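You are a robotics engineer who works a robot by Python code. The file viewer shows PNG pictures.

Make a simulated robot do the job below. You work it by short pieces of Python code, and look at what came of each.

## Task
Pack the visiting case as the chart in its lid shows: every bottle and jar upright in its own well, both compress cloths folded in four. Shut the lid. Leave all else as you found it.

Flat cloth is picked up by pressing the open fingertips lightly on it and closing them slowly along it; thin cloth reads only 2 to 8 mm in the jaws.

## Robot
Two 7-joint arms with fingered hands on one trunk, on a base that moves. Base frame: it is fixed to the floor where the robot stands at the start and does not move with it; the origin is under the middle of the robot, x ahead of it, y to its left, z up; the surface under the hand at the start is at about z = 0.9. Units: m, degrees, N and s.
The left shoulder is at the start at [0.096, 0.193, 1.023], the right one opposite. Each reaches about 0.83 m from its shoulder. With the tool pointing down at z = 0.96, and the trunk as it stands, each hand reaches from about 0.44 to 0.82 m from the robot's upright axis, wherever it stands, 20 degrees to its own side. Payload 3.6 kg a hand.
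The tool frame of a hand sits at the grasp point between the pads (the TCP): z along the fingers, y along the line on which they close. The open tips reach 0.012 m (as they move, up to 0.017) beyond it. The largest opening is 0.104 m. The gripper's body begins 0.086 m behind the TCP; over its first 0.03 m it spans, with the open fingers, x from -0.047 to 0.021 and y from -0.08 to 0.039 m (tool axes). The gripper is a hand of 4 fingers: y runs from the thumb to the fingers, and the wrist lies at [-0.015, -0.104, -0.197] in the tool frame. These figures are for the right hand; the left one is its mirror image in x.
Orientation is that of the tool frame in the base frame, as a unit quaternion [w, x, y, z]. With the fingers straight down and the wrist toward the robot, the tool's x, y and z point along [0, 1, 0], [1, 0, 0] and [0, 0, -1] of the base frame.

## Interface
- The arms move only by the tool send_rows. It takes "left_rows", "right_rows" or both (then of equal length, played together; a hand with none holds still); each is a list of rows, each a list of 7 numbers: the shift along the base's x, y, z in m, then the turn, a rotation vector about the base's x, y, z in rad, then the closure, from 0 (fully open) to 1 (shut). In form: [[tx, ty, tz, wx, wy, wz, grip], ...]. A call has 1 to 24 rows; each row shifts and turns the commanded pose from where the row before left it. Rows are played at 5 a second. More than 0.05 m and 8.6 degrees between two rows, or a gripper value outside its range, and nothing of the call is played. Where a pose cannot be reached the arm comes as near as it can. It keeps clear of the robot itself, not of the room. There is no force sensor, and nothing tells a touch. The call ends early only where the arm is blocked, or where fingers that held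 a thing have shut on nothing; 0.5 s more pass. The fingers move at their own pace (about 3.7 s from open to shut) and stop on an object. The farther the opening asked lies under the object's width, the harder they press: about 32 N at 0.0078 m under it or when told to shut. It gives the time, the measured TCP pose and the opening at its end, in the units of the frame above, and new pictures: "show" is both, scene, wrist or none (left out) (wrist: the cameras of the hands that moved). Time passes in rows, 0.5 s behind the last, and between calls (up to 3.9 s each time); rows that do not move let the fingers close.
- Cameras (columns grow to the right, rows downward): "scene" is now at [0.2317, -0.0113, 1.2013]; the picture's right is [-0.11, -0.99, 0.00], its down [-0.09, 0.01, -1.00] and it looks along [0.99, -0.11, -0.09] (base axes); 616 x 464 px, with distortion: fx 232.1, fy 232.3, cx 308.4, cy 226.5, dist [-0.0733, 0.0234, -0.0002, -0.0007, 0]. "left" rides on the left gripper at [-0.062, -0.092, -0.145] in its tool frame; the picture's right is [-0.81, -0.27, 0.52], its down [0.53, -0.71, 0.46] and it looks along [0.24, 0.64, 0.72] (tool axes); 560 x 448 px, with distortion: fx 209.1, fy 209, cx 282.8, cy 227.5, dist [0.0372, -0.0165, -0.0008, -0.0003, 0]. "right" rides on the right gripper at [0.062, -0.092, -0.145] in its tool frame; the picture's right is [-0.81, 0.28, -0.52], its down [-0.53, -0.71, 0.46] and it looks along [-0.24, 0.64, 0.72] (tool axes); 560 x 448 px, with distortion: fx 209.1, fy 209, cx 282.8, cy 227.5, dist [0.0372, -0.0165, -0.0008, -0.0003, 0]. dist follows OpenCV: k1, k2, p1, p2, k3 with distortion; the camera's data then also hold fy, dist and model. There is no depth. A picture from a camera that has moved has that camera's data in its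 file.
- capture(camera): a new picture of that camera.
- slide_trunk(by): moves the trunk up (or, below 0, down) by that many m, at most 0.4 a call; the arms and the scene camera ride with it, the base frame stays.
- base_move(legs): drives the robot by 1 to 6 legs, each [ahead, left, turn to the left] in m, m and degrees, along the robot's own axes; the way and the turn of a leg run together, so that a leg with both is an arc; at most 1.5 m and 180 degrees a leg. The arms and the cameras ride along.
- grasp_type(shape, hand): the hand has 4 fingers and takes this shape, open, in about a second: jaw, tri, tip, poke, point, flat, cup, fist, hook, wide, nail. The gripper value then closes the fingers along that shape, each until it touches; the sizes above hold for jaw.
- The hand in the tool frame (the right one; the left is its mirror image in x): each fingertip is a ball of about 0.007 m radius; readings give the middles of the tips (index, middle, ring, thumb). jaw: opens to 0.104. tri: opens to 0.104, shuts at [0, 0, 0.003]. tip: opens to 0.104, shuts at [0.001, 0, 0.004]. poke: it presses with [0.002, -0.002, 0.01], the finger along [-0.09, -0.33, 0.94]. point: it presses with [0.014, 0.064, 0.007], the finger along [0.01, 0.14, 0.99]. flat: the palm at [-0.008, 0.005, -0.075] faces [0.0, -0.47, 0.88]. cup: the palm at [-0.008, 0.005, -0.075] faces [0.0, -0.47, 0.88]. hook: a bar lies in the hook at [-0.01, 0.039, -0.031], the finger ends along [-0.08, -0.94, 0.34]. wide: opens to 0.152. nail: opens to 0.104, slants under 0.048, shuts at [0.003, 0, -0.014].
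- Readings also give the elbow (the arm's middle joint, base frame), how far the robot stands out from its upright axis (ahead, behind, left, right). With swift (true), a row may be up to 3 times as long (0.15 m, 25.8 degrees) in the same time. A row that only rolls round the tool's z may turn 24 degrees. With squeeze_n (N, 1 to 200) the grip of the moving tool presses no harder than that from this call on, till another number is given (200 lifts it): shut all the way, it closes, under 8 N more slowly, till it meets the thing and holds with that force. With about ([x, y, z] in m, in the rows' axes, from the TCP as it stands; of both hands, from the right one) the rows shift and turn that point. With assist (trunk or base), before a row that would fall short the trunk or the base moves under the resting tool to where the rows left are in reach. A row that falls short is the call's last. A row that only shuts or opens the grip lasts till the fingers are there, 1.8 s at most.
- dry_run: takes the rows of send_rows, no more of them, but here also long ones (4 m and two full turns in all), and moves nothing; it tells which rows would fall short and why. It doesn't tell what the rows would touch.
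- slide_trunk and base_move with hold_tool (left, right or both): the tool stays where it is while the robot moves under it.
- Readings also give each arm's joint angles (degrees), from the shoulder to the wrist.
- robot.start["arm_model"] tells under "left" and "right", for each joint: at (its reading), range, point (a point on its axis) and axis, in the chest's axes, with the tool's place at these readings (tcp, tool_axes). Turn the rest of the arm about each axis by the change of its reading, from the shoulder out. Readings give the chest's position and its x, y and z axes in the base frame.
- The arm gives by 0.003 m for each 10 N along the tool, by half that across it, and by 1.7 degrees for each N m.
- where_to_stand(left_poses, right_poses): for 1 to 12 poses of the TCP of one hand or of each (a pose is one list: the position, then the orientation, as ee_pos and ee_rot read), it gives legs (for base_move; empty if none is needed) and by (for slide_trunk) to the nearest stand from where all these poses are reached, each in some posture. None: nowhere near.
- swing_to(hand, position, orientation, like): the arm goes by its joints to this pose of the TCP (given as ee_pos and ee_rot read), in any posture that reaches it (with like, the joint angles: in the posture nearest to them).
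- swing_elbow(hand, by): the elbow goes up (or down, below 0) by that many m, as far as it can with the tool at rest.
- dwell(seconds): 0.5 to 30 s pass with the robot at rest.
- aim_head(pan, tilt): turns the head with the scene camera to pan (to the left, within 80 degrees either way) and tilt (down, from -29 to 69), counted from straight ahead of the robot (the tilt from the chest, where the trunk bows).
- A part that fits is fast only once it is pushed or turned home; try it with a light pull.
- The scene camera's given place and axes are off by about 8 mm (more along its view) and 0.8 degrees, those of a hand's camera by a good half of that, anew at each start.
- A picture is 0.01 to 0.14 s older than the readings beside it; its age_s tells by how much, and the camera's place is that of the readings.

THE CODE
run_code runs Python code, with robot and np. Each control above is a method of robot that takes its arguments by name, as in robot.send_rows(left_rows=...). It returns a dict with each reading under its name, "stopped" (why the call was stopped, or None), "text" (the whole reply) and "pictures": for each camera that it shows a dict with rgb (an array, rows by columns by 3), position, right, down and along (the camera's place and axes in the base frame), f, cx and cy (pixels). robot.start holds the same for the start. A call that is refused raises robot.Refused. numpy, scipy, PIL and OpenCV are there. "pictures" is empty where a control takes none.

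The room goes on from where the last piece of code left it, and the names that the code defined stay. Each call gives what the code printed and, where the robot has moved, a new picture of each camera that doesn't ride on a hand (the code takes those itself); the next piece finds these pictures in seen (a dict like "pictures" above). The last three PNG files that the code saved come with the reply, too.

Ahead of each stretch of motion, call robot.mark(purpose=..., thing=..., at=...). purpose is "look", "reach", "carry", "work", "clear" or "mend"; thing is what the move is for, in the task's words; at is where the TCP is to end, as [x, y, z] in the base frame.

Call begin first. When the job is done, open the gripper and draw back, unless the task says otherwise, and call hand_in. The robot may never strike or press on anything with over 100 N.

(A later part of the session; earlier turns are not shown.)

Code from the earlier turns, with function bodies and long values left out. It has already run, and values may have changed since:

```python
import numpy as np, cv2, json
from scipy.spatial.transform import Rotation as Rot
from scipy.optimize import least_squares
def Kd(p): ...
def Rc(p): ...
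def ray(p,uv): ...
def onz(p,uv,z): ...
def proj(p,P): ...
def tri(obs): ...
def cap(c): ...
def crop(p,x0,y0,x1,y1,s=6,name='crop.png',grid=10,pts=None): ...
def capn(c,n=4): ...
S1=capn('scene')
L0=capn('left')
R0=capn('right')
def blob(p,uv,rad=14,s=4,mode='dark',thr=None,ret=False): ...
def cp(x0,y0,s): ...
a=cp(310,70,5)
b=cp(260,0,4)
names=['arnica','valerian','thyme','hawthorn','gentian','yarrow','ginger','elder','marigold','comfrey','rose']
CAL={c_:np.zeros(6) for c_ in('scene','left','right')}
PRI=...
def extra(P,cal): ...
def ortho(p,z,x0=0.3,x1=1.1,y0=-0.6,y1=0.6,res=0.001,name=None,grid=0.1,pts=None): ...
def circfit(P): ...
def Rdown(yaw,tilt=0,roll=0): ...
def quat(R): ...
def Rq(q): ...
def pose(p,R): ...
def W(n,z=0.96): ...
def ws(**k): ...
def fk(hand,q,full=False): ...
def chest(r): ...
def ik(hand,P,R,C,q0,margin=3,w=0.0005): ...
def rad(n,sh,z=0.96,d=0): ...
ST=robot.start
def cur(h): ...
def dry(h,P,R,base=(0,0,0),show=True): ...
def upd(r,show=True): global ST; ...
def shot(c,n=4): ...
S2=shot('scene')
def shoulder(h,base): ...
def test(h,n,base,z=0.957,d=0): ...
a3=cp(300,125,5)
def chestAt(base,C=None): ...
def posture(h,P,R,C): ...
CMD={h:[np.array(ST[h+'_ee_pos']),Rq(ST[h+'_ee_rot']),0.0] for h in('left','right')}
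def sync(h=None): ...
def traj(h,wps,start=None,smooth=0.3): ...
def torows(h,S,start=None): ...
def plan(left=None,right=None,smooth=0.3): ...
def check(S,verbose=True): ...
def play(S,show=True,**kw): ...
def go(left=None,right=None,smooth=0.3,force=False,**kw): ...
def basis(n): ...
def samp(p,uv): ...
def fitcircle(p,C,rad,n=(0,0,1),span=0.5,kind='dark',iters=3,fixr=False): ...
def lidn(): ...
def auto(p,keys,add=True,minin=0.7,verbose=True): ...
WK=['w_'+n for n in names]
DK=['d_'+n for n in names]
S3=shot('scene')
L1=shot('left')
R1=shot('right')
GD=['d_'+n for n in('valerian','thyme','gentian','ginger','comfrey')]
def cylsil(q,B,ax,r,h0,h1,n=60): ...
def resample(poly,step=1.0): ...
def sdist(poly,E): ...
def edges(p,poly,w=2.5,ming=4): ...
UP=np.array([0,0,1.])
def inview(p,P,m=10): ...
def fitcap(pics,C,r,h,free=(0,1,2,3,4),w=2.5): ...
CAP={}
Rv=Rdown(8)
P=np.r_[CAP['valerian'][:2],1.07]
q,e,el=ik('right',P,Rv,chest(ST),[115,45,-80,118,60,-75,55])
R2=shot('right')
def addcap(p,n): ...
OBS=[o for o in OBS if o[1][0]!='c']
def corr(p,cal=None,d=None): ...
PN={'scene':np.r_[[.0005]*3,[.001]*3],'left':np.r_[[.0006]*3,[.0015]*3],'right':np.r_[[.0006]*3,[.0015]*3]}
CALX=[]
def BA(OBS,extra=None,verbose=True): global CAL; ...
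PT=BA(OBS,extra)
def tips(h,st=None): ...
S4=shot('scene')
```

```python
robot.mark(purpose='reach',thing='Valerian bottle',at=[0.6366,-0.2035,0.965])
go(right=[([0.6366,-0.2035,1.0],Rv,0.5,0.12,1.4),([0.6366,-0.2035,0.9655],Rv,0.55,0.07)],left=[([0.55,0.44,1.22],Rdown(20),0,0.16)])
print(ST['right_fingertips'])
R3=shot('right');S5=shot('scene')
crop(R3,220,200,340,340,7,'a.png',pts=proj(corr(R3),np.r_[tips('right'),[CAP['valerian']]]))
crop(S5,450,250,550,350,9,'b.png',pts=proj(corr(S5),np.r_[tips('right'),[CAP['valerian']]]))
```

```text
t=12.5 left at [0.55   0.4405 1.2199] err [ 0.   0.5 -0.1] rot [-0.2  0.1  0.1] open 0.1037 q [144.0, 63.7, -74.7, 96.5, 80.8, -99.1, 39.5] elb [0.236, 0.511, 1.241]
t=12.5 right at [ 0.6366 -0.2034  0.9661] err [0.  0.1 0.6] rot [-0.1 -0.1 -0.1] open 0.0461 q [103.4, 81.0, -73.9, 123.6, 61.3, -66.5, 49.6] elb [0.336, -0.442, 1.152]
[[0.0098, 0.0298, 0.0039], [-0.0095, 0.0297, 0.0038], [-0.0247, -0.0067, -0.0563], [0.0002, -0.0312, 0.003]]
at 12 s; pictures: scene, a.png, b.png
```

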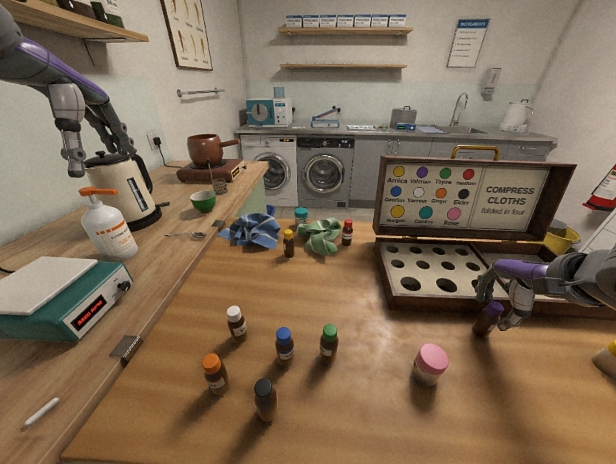

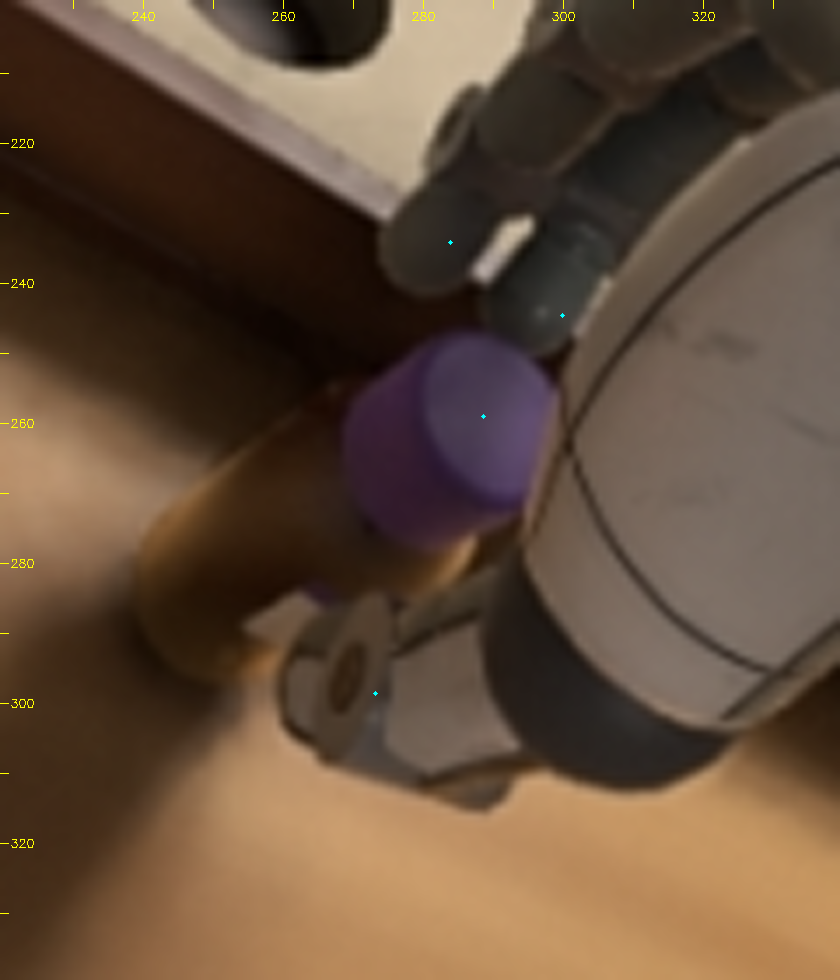

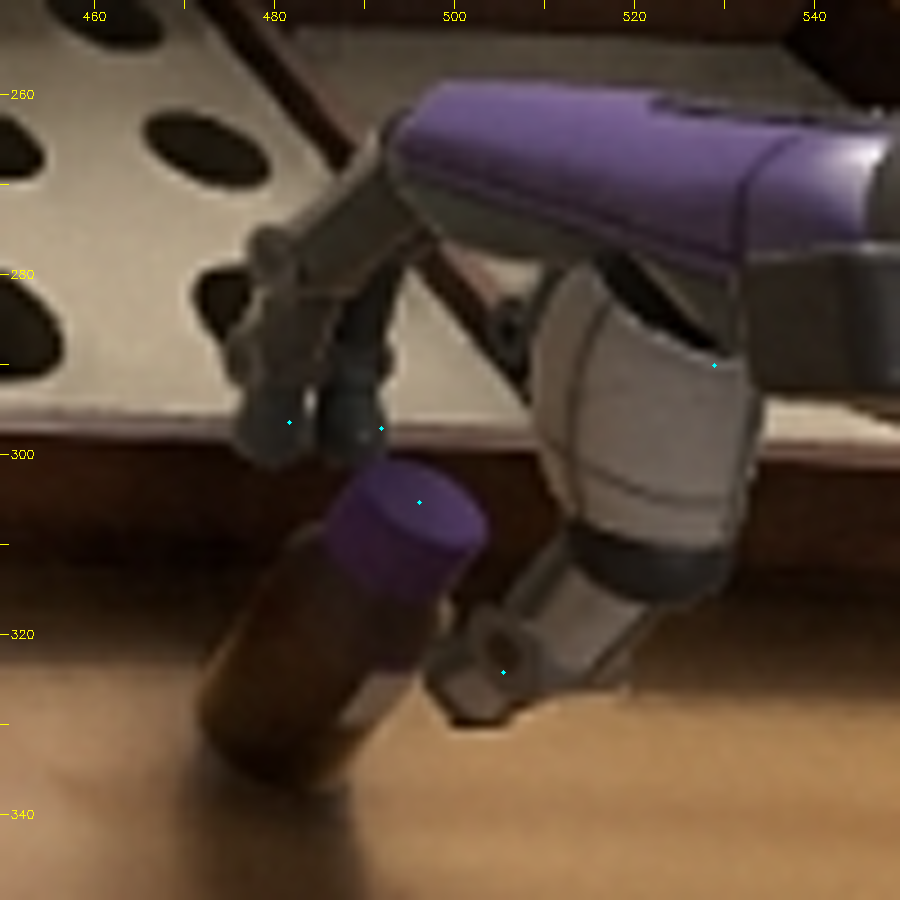

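```python
def known(p,P,uv,sg):
    CALX.append(lambda cal,p=p,P=np.array(P),uv=np.array(uv): (proj(corr(p,cal,np.zeros(6)),P)[0]-uv)/sg)
t3=tips('right',R3['st']);t2=tips('right',R2['st'])
known(R3,t3[:2].mean(0),(288.5,238.3),0.7)
known(R2,t2[:2].mean(0),(296.0,218.5),0.9)
known(S5,t3[:2].mean(0),(484.1,296.8),0.7)
tl=tips('left',S4['st'])
known(S4,tl[1],(263.4,161.8),1.2)
known(S4,tl[3],(249.2,187.5),1.5)
o=auto(R3,[k for k in WK]+GD,add=True,verbose=False,minin=0.9)
o=auto(S5,WK[:10]+GD,add=True,verbose=False,minin=0.78)
addcap(R3,'valerian');addcap(S5,'valerian')
for n in('thyme','gentian','yarrow','ginger','elder','rose'): addcap(S5,n)
L2=shot('left')
for n in names:
    if inview(L2,CAP[n]): print(n,addcap(L2,n),proj(corr(L2),CAP[n]))
PT=BA(OBS,extra)
for n in names: CAP[n]=PT['c_'+n]; print(n,CAP[n].round(4),PT['w_'+n].round(4))
crop(L2,0,0,560,448,2,'a.png',grid=20,pts=proj(corr(L2),np.array(list(CAP.values()))))
```

```text
arnica (array([0.77571206, 0.23891029, 0.97158302]), np.float64(0.11017024876696607)) [[448.89457629 172.9246654 ]]
hawthorn (array([0.86967662, 0.0911975 , 0.97158   ]), np.float64(0.21902524577490334)) [[530.59896215 103.64574846]]
yarrow (array([0.51572293, 0.25143837, 0.97157421]), np.float64(0.24960175056824127)) [[516.217784   330.30978243]]
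comfrey (array([0.93638285, 0.25028166, 0.94956742]), np.float64(0.1216480519869671)) [[416.19913122 130.65895913]]
rms 0.34514998640738864 sd of a point mm [1.5 0.7 1.4]
scene [ 5.2 -8.6 -1.2] [-0.21  0.62  0.35]
left [ 1.1 -3.1 -6.9] [-0.67 -0.04 -0.19]
right [-0.4  3.7 -2.2] [ 0.01  0.48 -0.06]
arnica [0.7757 0.2364 0.9746] [ 0.8253 -0.0359  0.9316]
valerian [ 0.6369 -0.2045  0.9745] [ 0.8363 -0.097   0.9316]
thyme [0.522  0.0807 0.9744] [ 0.847  -0.158   0.9316]
hawthorn [0.8689 0.0891 0.9747] [ 0.8581 -0.2191  0.9316]
gentian [0.4979 0.1511 0.9744] [ 0.7682 -0.046   0.9315]
yarrow [0.5156 0.2488 0.9746] [ 0.779  -0.1071  0.9316]
ginger [0.4289 0.2371 0.9745] [ 0.7899 -0.1684  0.9316]
elder [0.417  0.1508 0.9745] [ 0.8009 -0.2294  0.9316]
marigold [ 0.6137 -0.3973  0.9528] [ 0.7052 -0.0705  0.9316]
comfrey [0.9355 0.248  0.9527] [ 0.7193 -0.1494  0.9315]
rose [ 0.5294 -0.0839  0.9523] [ 0.7333 -0.2283  0.9316]
at 12 s; pictures: a.png
```

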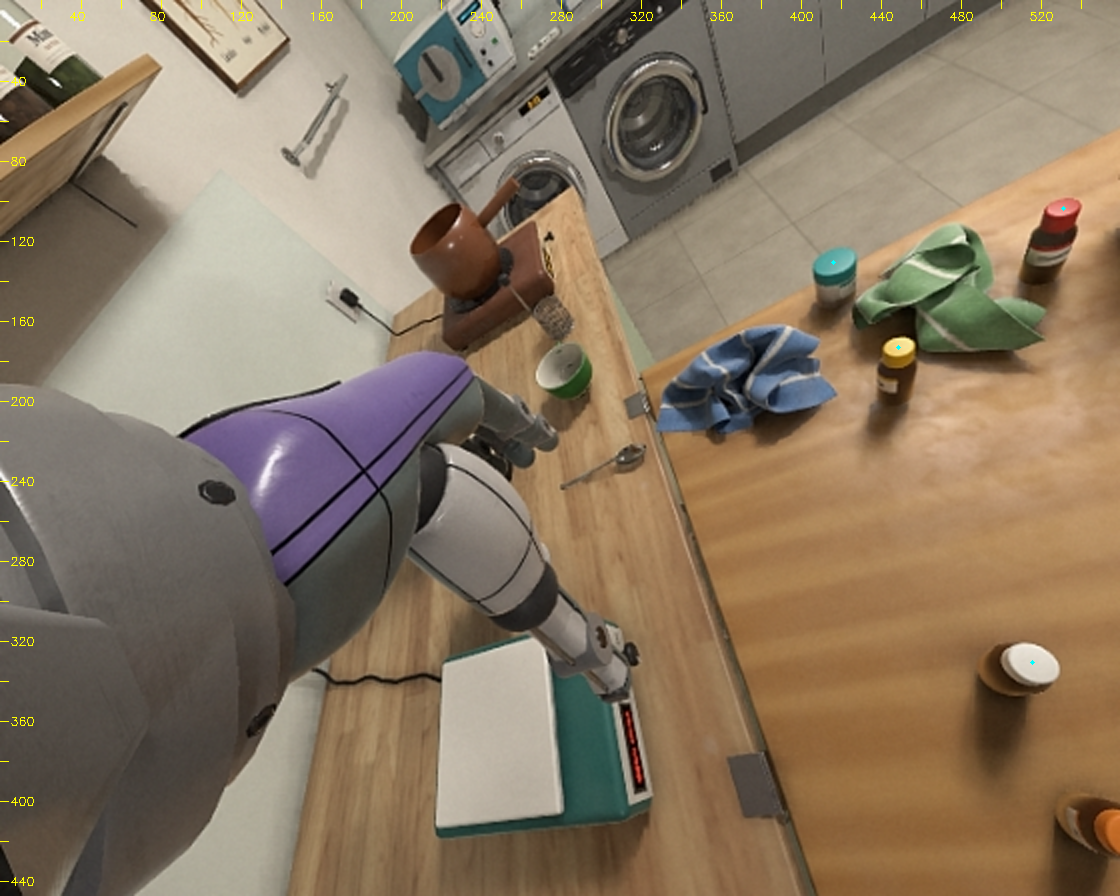

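```python
ZT=0.8998; ZG=0.9685
go(right=[([0.6369,-0.2043,ZG],Rv,0.65,0.02,0.3),(None,None,0.92,0.1,0.9),(None,None,1.0,0.1,0.3)],squeeze_n=12,smooth=0.1)
print(ST['right_fingertips'])
G1=shot('right',2)
w=PT['w_valerian']
robot.mark(purpose='carry',thing='Valerian bottle',at=[w[0],w[1],0.975])
Rw=Rdown(10)
assert 0.012<ST['right_opening']<0.026
go(right=[([0.64,-0.203,1.04],Rv,1,0.13),([w[0],w[1],1.04],Rw,1,0.18),([w[0],w[1],1.012],Rw,1,0.08)])
print(ST['right_fingertips'])
H1=shot('right');S6=shot('scene')
crop(G1,220,200,340,340,7,'a.png')
crop(H1,200,200,340,340,7,'b.png',pts=proj(corr(H1),[w]))
crop(S6,380,190,480,290,9,'c.png',pts=proj(corr(S6),[w]))
```

```text
t=15.4 right at [ 0.6368 -0.2043  0.9687] err [-0.1  0.   0.2] rot [-0.1 -0.1 -0.1] open 0.0199 q [103.7, 81.1, -73.7, 123.5, 61.8, -66.8, 49.2] elb [0.335, -0.442, 1.153]
[[0.0079, 0.0174, 0.004], [-0.0083, 0.0159, 0.0029], [-0.0249, -0.0069, -0.0629], [0.0006, -0.0151, 0.002]]
t=18.3 right at [ 0.8365 -0.0964  1.0121] err [0.2 0.6 0.1] rot [-0.2 -0.   0.1] open 0.0181 q [114.4, 38.5, -73.5, 67.7, 64.1, -69.0, 29.3] elb [0.495, -0.28, 1.155]
[[0.0075, 0.0154, 0.0041], [-0.0093, 0.0159, 0.0048], [-0.0247, -0.0038, -0.0663], [0.0002, -0.0148, 0.0022]]
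at 18 s; pictures: scene, a.png, b.png, c.png
```

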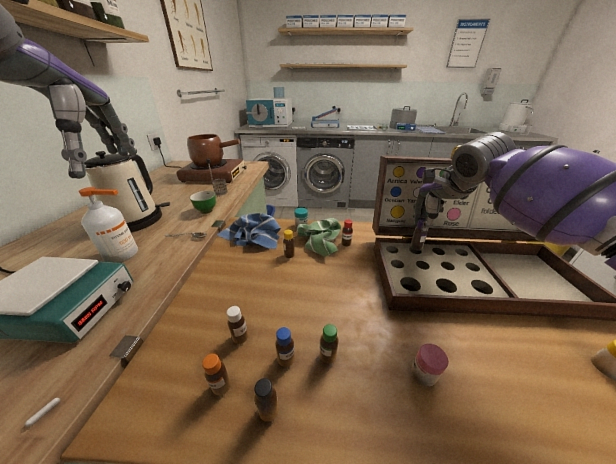

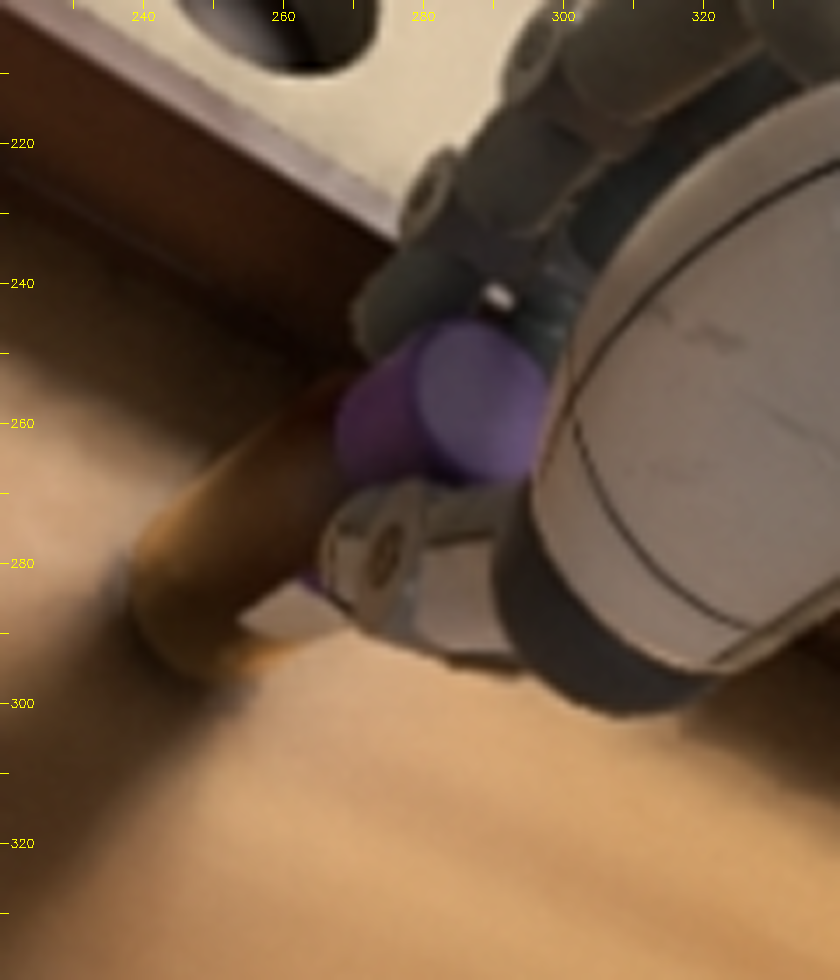

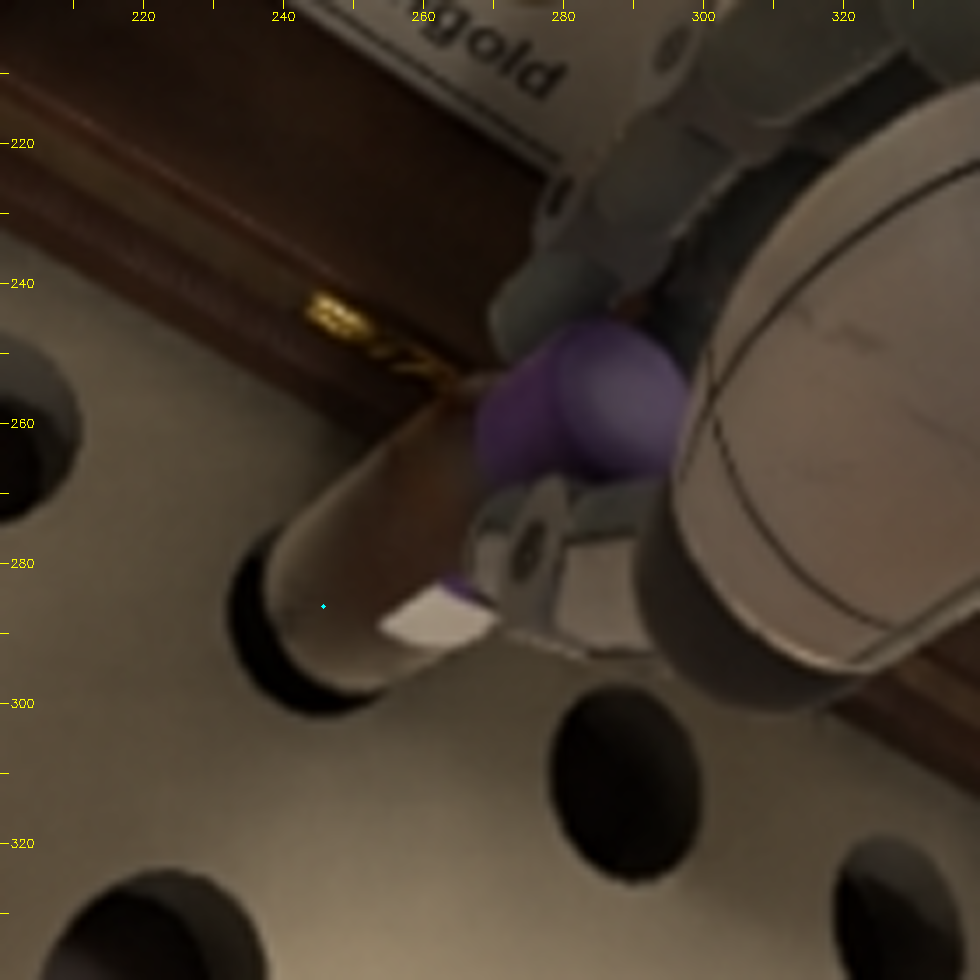

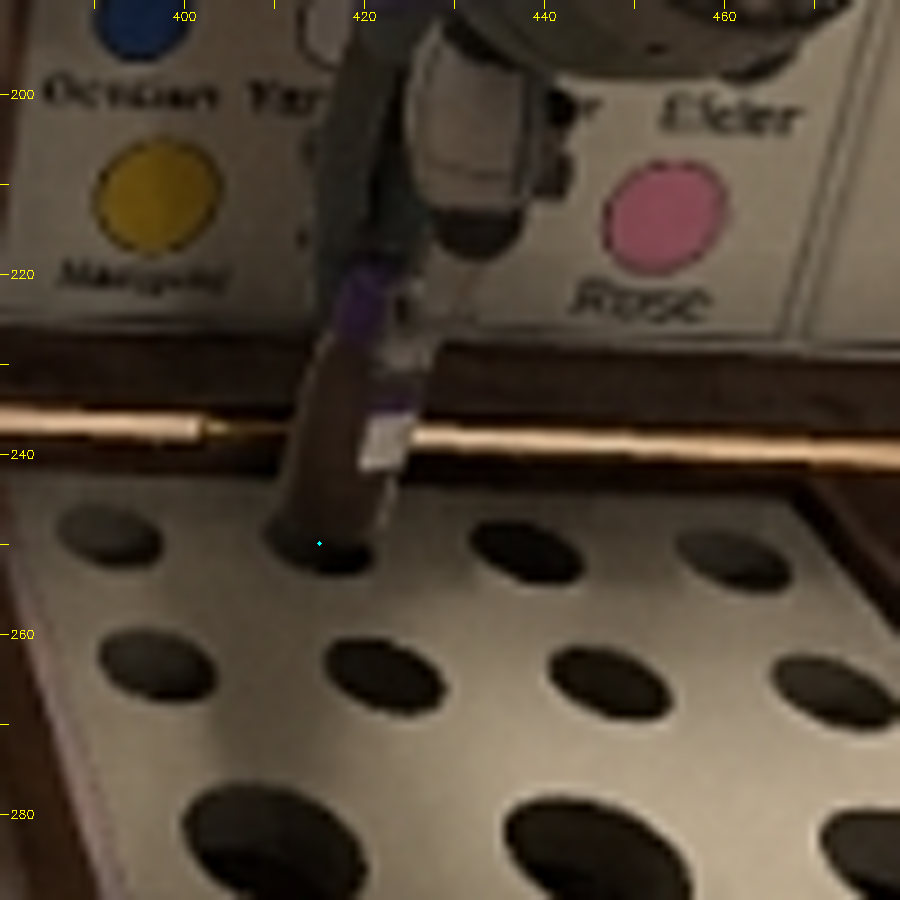

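```python
def arcfit(p,C,r,half=85,w=2.5,r_free=False):
    """fit the near arc of a level circle (the side that faces away from the hand in the picture)"""
    q=corr(p); C=np.array(C,float)
    d=proj(q,C-UP*0.01)[0]-proj(q,C)[0]; d/=np.linalg.norm(d)
    x=np.r_[C[:2],r]
    th=np.linspace(0,2*np.pi,120,endpoint=False); D=np.c_[np.cos(th),np.sin(th),0*th]
    poly=lambda x: proj(q,np.r_[x[:2],C[2]]+D*x[2])
    for it in range(3):
        pl=poly(x); E=edges(p,pl,w if it==0 else 1.2,ming=2); c0=pl.mean(0); v=E-c0; v/=np.linalg.norm(v,axis=1)[:,None]
        E=E[v@d>np.cos(np.radians(half))]
        s=least_squares(lambda x: np.r_[sdist(poly(x),E),(x[2]-r)/(0.002 if r_free else 1e-5)],x,loss='cauchy',f_scale=0.3,x_scale=0.001); x=s.x
    return np.r_[x[:2],C[2]],x[2],np.median(np.abs(s.fun)),poly(x)
def align(p,h,n,L,name='a.png',rb=None):
    big=n in names[8:]; rb=rb or (0.020 if big else 0.014); rw=0.0219 if big else 0.016
    P=np.array(p['st'][h+'_ee_pos']); R=Rq(p['st'][h+'_ee_rot']); B=P+R[:,2]*L
    # the well: by its neighbours and by its own free arc
    o=auto(p,[k for k in WK if k!='w_'+n],add=False,verbose=False,minin=0.92)
    dd=np.array([v[0][0]-PT[k] for k,v in o.items() if v[1]]); dn=np.median(dd,0) if len(dd) else np.zeros(3)
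    w_,r1,e1,p1=arcfit(p,PT['w_'+n]+dn,rw,half=65,w=1.5)
    b_,r2,e2,p2=arcfit(p,B,rb,half=75,w=2.5)
    print('nbrs',len(dd),(dn*1000).round(1),'well-map',((w_-PT['w_'+n])*1000).round(1),round(e1,2),'base-TCP',((b_-B)*1000).round(1),round(e2,2),'=> shift',((w_-b_)[:2]*1000).round(1),'gap',round((B[2]-w_[2])*1000,1))
    c=p1.mean(0).astype(int)
    crop(p,c[0]-45,c[1]-50,c[0]+65,c[1]+40,7,name,pts=np.r_[p1[::4],p2[::4]])
    return (w_-b_)[:2]
d=align(H1,'right','valerian',ZG-ZT)
```

```text
nbrs 7 [-1.1 -0.6  0. ] well-map [-1.  -0.6  0. ] 0.07 base-TCP [-1.8 -0.6  0. ] 0.24 => shift [ 0.6 -0.4] gap 11.8
at 18 s; pictures: a.png
```

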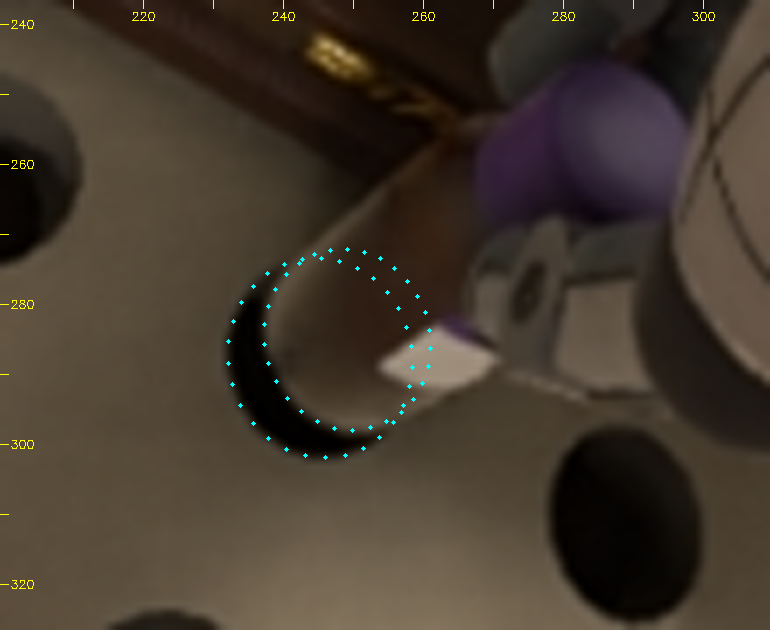

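```python
th=np.linspace(0,2*np.pi,40,endpoint=False); D=np.c_[np.cos(th),np.sin(th),0*th]
pts=[]
for n,z in(('marigold',0.902),('comfrey',0.906),('rose',0.910)):
    pts.append(proj(corr(R2),np.r_[PT['w_'+n][:2],z]+D*0.0219))
q=dict(R2);q['rgb']=(255*(R2['rgb']/255.)**0.6).astype(np.uint8)
crop(q,150,180,300,285,8,'a.png',pts=np.concatenate(pts))
# cloth compartment floor: its back corners
print(tri([(corr(S1),a(806,563)),(corr(L0),b(876,232)),(corr(S2),a3(759,462))]))
```

```text
(array([ 0.93011187, -0.44865243,  0.90863889]), [array([-0.2, -0.1]), array([ 0.7, -1. ]), array([-0.3,  0.4])])
at 18 s; pictures: a.png
```

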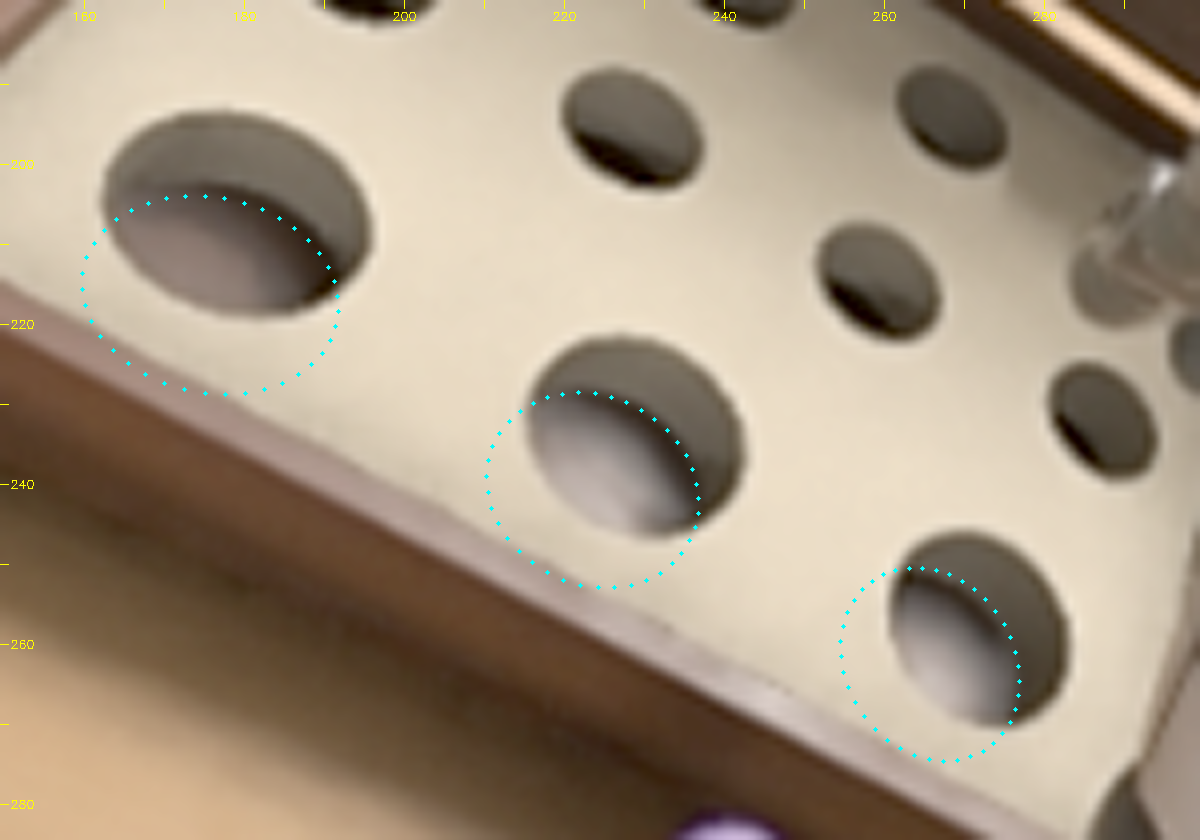

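```python
def capinhand(p,h,n,dz):
    big=n in names[8:]
    P=np.array(p['st'][h+'_ee_pos']);R=Rq(p['st'][h+'_ee_rot'])
    x,e=fitcap([p],P-R[:,2]*dz,0.0207 if big else 0.0111,0.0155 if big else 0.0165,free=(0,1),w=3.5)
    return R.T@(x[:3]-P),e
for p in(R3,G1,H1): print(capinhand(p,'right','valerian',0.9745-p['st']['right_ee_pos'][2] if p is not H1 else 0.9745-ZG))
P=CMD['right'][0].copy();P[:2]+=d*0.8
go(right=[([P[0],P[1],1.003],None,1,0.04),([P[0],P[1],ZG+0.0068],None,1,0.05)],smooth=0.2)
I1=shot('right');print(capinhand(I1,'right','valerian',0.9745-ZG))
crop(I1,200,200,340,340,7,'b.png')
```

```text
(array([-0.00112245,  0.00010977, -0.00839816]), np.float64(0.24693061329839366))
(array([-0.00098982,  0.00328796, -0.00579419]), np.float64(0.21670806667658168))
(array([-0.00080371,  0.00292127, -0.00599847]), np.float64(0.2400926988947057))
t=19.6 right at [ 0.8362 -0.097   0.9784] err [-0.5  0.3  3.1] rot [ 0.  -0.2  0.1] open 0.0175 q [110.6, 38.9, -73.7, 68.4, 62.1, -65.6, 30.4] elb [0.493, -0.283, 1.138]
(array([-0.00063125,  0.00293612, -0.00599157]), np.float64(0.21451231144266836))
at 20 s; pictures: scene, b.png
```

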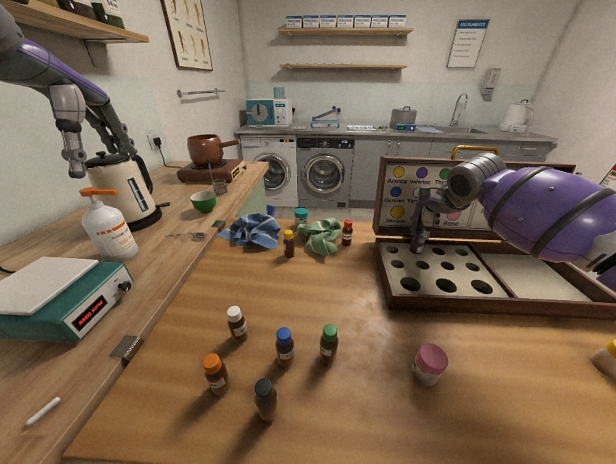

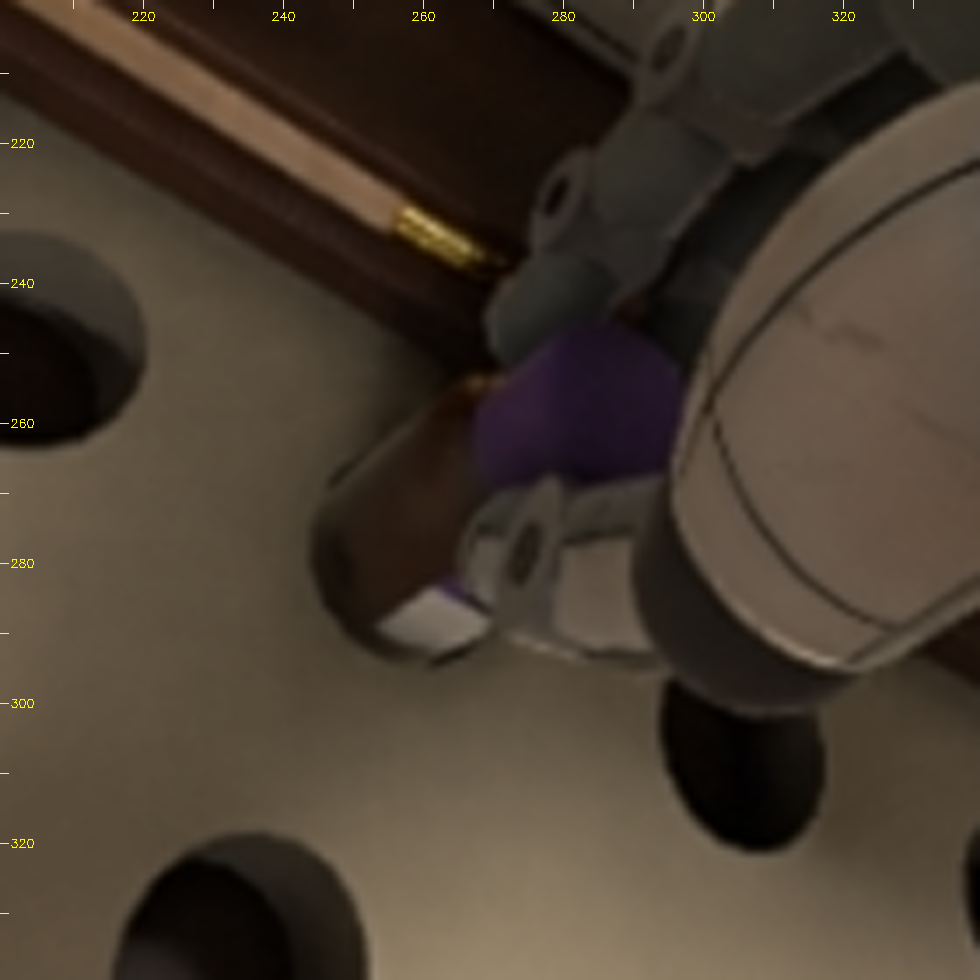

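```python
ZF=0.909
OFF={'right':np.array([-0.0008,0.0025,0]),'left':np.array([0.0008,0.0025,0])}
ZC=1.062
def gz(n): return ZG if n in names[:8] else 0.9475
def gopen(n): return 0.55 if n in names[:8] else 0.38
def grasp_pos(h,n,R): return np.r_[(CAP[n]-R@OFF[h])[:2],gz(n)]
def release_wps(h,n,ztop=1.035,dz=0.0):
    P=CMD[h][0]; g=0.6 if n in names[:8] else 0.43
    return [(P+UP*dz,None,g,0.05,0.2),(None,None,g,0.1,0.6),([P[0],P[1],ztop],None,g,0.14)]
def reach_wps(h,n,R,zt=1.035,via=[]):
    P=grasp_pos(h,n,R)
    return via+[([P[0],P[1],zt],R,gopen(n),0.22),(P+UP*0.02,R,gopen(n),0.15),(P,R,gopen(n),0.06)]
def lookgrasp(h,n,name='a.png'):
    p=shot(h); big=n in names[8:]; P=np.array(ST[h+'_ee_pos']);R=Rq(ST[h+'_ee_rot'])
    x,e=fitcap([p],CAP[n],0.0207 if big else 0.0111,0.0155 if big else 0.0165,free=(0,1),w=3.5)
    b_,r_,e2,pl=arcfit(p,np.r_[CAP[n][:2],ZT],0.020 if big else 0.014,half=70)
    print(n,'cap-map',((x[:3]-CAP[n])*1000).round(1),round(e,2),'base-map',((b_-CAP[n])[:2]*1000).round(1),round(e2,2),'cap in tool',(R.T@(x[:3]-P)*1000).round(1))
    c=proj(corr(p),CAP[n])[0].astype(int)
    crop(p,c[0]-70,c[1]-55,c[0]+70,c[1]+65,5,name,pts=np.r_[cylsil(corr(p),x[:3],UP,x[3],-x[4],0)[::3],pl[::5]])
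    return x[:3],b_
robot.mark(purpose='clear',thing='Valerian bottle',at=[0.836,-0.097,1.035])
Rt=Rdown(32)
S=plan(right=release_wps('right','valerian',dz=0.002)+reach_wps('right','thyme',Rt))
assert check(S)
def play_marked(S,k,mark2,**kw):
    play({h:s[:k] for h,s in S.items()},show=False,**kw)
    if ST['stopped']: raise RuntimeError('stopped')
    robot.mark(**mark2); r=play({h:s[k:] for h,s in S.items()},**kw)
    if ST['stopped']: raise RuntimeError('stopped')
print(len(S['right']))
robot.mark(purpose='reach',thing='Thyme bottle',at=grasp_pos('right','thyme',Rt).tolist())
play(S)
c_,b_=lookgrasp('right','thyme')
```

```text
20
t=24.8 right at [0.5187 0.0804 0.9693] err [-0.7  0.4  0.8] rot [-0.   0.2 -0.2] open 0.0465 q [109.8, 36.0, -81.0, 134.6, 52.3, -87.9, 74.2] elb [0.499, -0.268, 1.1301]
thyme cap-map [ 0.2 -0.   0. ] 0.23 base-map [-1.4  0.1] 0.14 cap in tool [-1.6  3.1 -5.1]
at 25 s; pictures: scene, a.png
```

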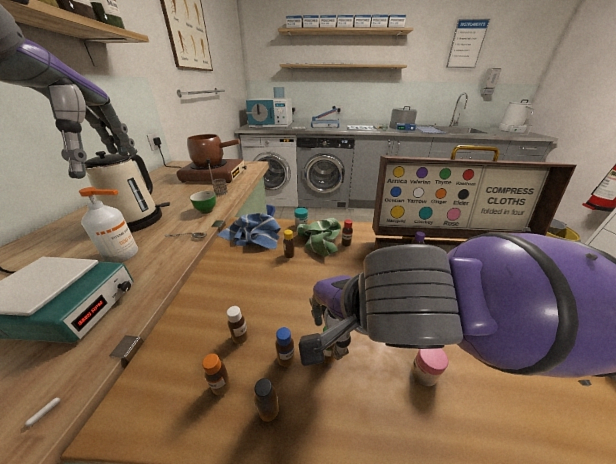

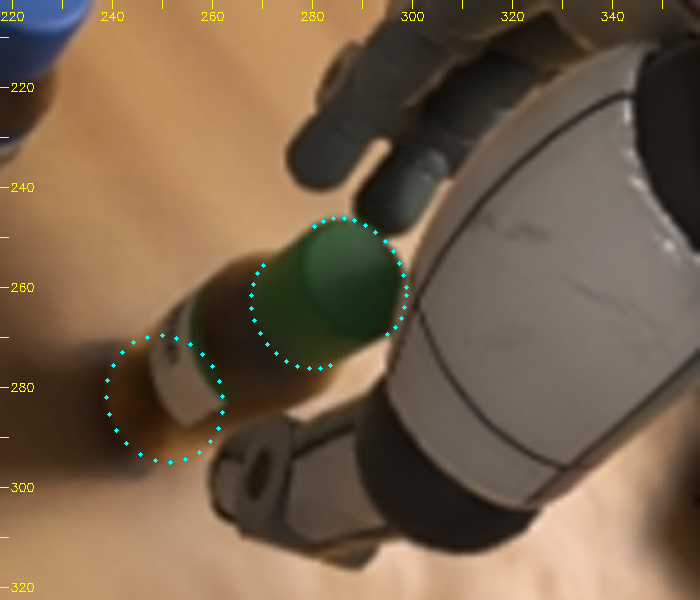

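```python
def close_wps(h,n,P):
    g0=gopen(n); gc=0.92 if n in names[:8] else 0.74
    return [(P,None,g0+0.1,0.02,0.3),(None,None,gc,0.1,0.9),(None,None,1.0,0.1,0.3)]
def hoverz(n): return gz(n)-ZT+PT['w_'+n][2]+0.012
def grip(h,n,c=None):
    R=CMD[h][1]; P=CMD[h][0].copy()
    if c is not None:
        dlt=(c-R@OFF[h]-np.array(ST[h+'_ee_pos']))[:2]
        if np.linalg.norm(dlt)>0.0012: P[:2]+=dlt
    go(**{h:close_wps(h,n,P)},squeeze_n=12,smooth=0.1)
    o=ST[h+'_opening']; assert (0.014<o<0.026) if n in names[:8] else (0.033<o<0.046),o
def carry(h,n,Rw,zc=ZC,via=[]):
    w=PT['w_'+n]-Rw@OFF[h]*0.6; P=CMD[h][0]
    robot.mark(purpose='carry',thing=n.capitalize()+(' bottle' if n in names[:8] else ' jar'),at=[w[0],w[1],gz(n)+ZF-ZT])
    go(**{h:[(P+UP*0.03,None,1,0.1),([P[0],P[1],zc],None,1,0.18)]+via+[([w[0],w[1],zc],Rw,1,0.2),([w[0],w[1],hoverz(n)],Rw,1,0.1)]})
    p=shot(h); d=align(p,h,n,gz(n)-ZT,name='b.png'); return p,d
def insert(h,n,d,ref):
    P=CMD[h][0].copy();P[:2]+=d*0.85; zt=gz(n)+ZF-ZT
    go(**{h:[([P[0],P[1],hoverz(n)-0.007],None,1,0.03),([P[0],P[1],zt],None,1,0.05)]},smooth=0.2)
    p=shot(h); dz=(0.9745 if n in names[:8] else 0.9526)-gz(n)
    c0,_=capinhand(ref,h,n,dz);c1,_=capinhand(p,h,n,dz); err=ST[h+'_ee_pos'][2]-zt
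    print('slip mm',((c1-c0)*1000).round(1),'z err',round(err*1000,1))
    crop(p,200,200,340,340,5,'c.png')
    return np.linalg.norm(c1-c0)<0.002 and err<0.003
grip('right','thyme',c_)
H,d=carry('right','thyme',Rdown(8))
```

```text
t=28.0 right at [0.5187 0.0804 0.9691] err [-0.7  0.4  0.6] rot [-0.1  0.2 -0.2] open 0.0202 q [109.8, 36.0, -81.0, 134.5, 52.3, -87.9, 74.2] elb [0.499, -0.268, 1.1301]
t=32.1 right at [ 0.845  -0.1581  1.0126] err [-0.4 -0.3  0.3] rot [ 0.1 -0.1  0.3] open 0.0179 q [113.3, 43.1, -70.8, 64.7, 66.0, -67.9, 22.8] elb [0.484, -0.3039, 1.152]
nbrs 5 [-1.2 -0.5  0. ] well-map [-0.9 -0.6  0. ] 0.07 base-TCP [-0.4 -0.4  0. ] 0.13 => shift [ 1.3 -0.2] gap 12.3
at 32 s; pictures: scene, b.png
```

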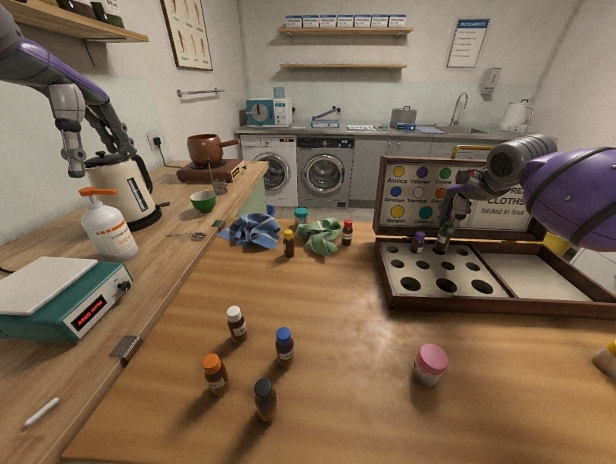

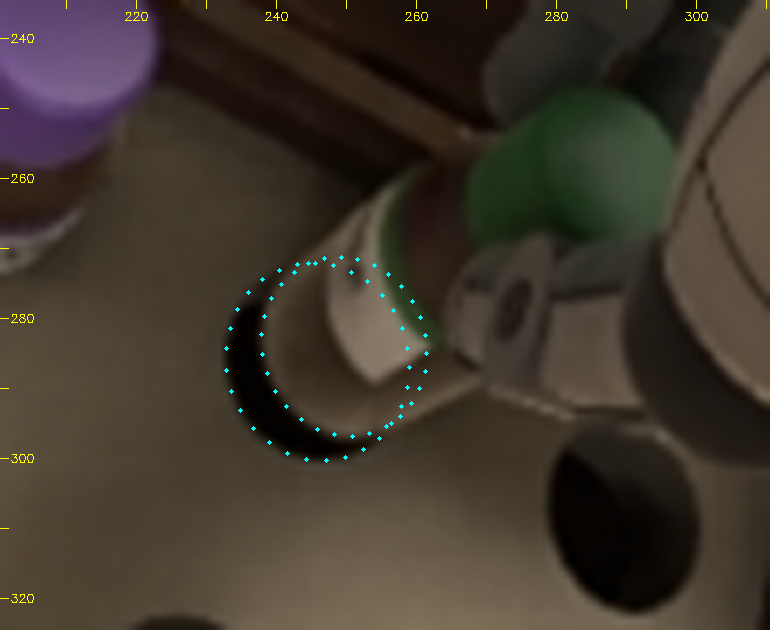

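```python
def carry(h,n,Rw,zc=ZC,via=[]):
    w=PT['w_'+n]-Rw@OFF[h]*0.1; P=CMD[h][0]
    robot.mark(purpose='carry',thing=label(n),at=[w[0],w[1],gz(n)+ZF-ZT])
    go(**{h:[(P+UP*0.03,None,1,0.1),([P[0],P[1],zc],None,1,0.18)]+via+[([w[0],w[1],zc],Rw,1,0.2),([w[0],w[1],hoverz(n)],Rw,1,0.1)]})
    p=shot(h); d=align(p,h,n,gz(n)-ZT,name='b.png'); return p,d
def label(n): return n.capitalize()+(' bottle' if n in names[:8] else ' jar')
def next_item(h,prev,n,R,zt=1.035,via=[],**other):
    S=plan(**{h:release_wps(h,prev)+reach_wps(h,n,R,zt,via)},**other)
    assert check(S)
    P=CMD[h][0]
    if len(S[h])>24:
        robot.mark(purpose='clear',thing=label(prev),at=[P[0],P[1],1.035])
        play_marked(S,4,dict(purpose='reach',thing=label(n),at=grasp_pos(h,n,R).tolist()))
    else:
        robot.mark(purpose='clear',thing=label(prev),at=[P[0],P[1],1.035])
        play_marked(S,4,dict(purpose='reach',thing=label(n),at=grasp_pos(h,n,R).tolist()))
    return lookgrasp(h,n)
assert insert('right','thyme',d,H)
c_,b_=next_item('right','thyme','gentian',Rdown(42))
```

```text
t=33.4 right at [ 0.8458 -0.1578  0.9787] err [-0.7  0.1  1. ] rot [ 0.2 -0.2  0.3] open 0.018 q [110.6, 43.6, -73.0, 65.0, 65.6, -63.6, 24.1] elb [0.482, -0.306, 1.14]
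slip mm [-0.3  0.8  0. ] z err 1.0
t=39.5 right at [0.4951 0.15   0.9688] err [-0.4  0.   0.3] rot [ 0.2  0.1 -0. ] open 0.0459 q [110.2, 24.1, -82.0, 128.5, 52.0, -85.7, 70.5] elb [0.515, -0.2049, 1.126]
gentian cap-map [0.3 0.  0. ] 0.2 base-map [-1.5 -0.5] 0.23 cap in tool [-1.2  3.  -5.6]
at 40 s; pictures: scene, c.png, a.png
```

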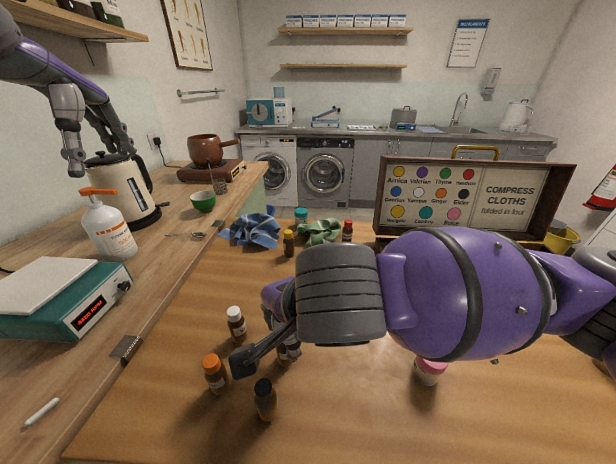

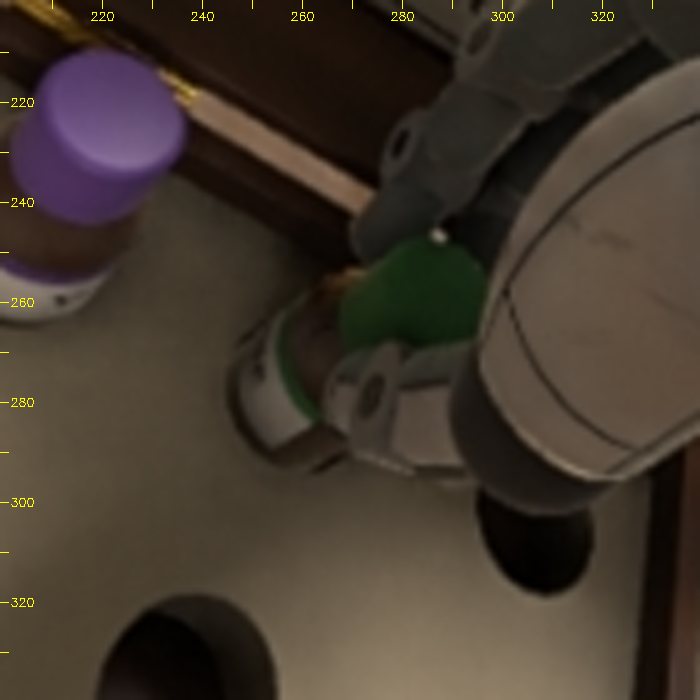

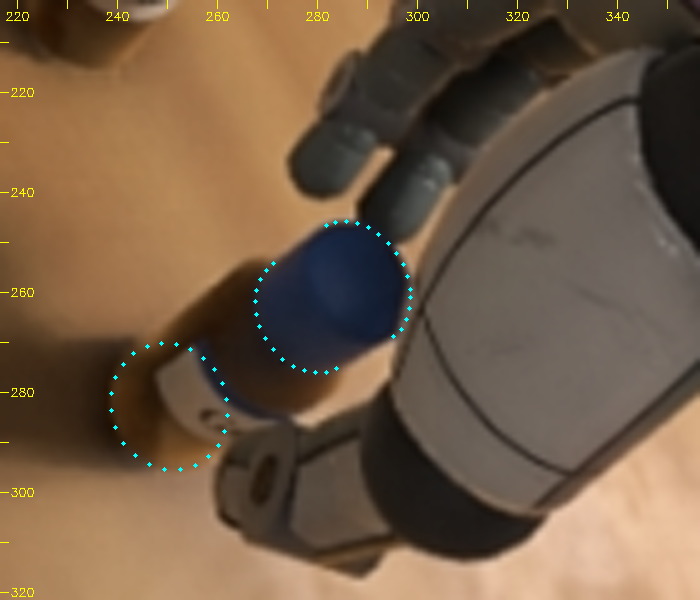

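```python
def pack(h,n,c,Rw,zc=1.055,via=[]):
    grip(h,n,c); H,d=carry(h,n,Rw,zc,via)
    assert np.linalg.norm(d)<0.004,d
    assert insert(h,n,d,H)
pack('right','gentian',c_,Rdown(14))
c_,b_=next_item('right','gentian','yarrow',Rdown(48))
```

```text
t=42.5 right at [0.4951 0.1499 0.969 ] err [-0.4 -0.1  0.5] rot [ 0.2  0.1 -0. ] open 0.0207 q [110.2, 24.1, -81.9, 128.5, 52.1, -85.7, 70.4] elb [0.515, -0.2049, 1.126]
t=46.2 right at [ 0.767  -0.0456  1.0128] err [-0.9  0.4  0.6] rot [ 0.1  0.3 -0. ] open 0.019 q [113.1, 42.5, -73.6, 88.8, 61.5, -74.7, 42.0] elb [0.486, -0.3, 1.15]
nbrs 6 [-0.7 -0.7  0. ] well-map [-0.7 -0.5  0. ] 0.17 base-TCP [ 0.4 -0.9  0. ] 0.16 => shift [ 0.5 -0.2] gap 12.6
t=47.5 right at [ 0.7674 -0.0454  0.979 ] err [-0.9  0.8  1.3] rot [ 0.1  0.3 -0. ] open 0.019 q [109.3, 42.8, -74.3, 89.3, 58.7, -71.5, 43.2] elb [0.484, -0.302, 1.133]
slip mm [-0.2 -0.2  0. ] z err 1.3
t=53.0 right at [0.5122 0.2482 0.9689] err [-1.1  0.7  0.4] rot [-0.2  0.1 -0.1] open 0.047 q [111.4, 8.4, -83.1, 107.7, 53.0, -79.4, 61.5] elb [0.517, -0.119, 1.131]
yarrow cap-map [-0.3  0.2  0. ] 0.22 base-map [-2.  -0.5] 0.23 cap in tool [-1.7  2.7 -5.7]
at 53 s; pictures: scene, b.png, c.png, a.png
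```

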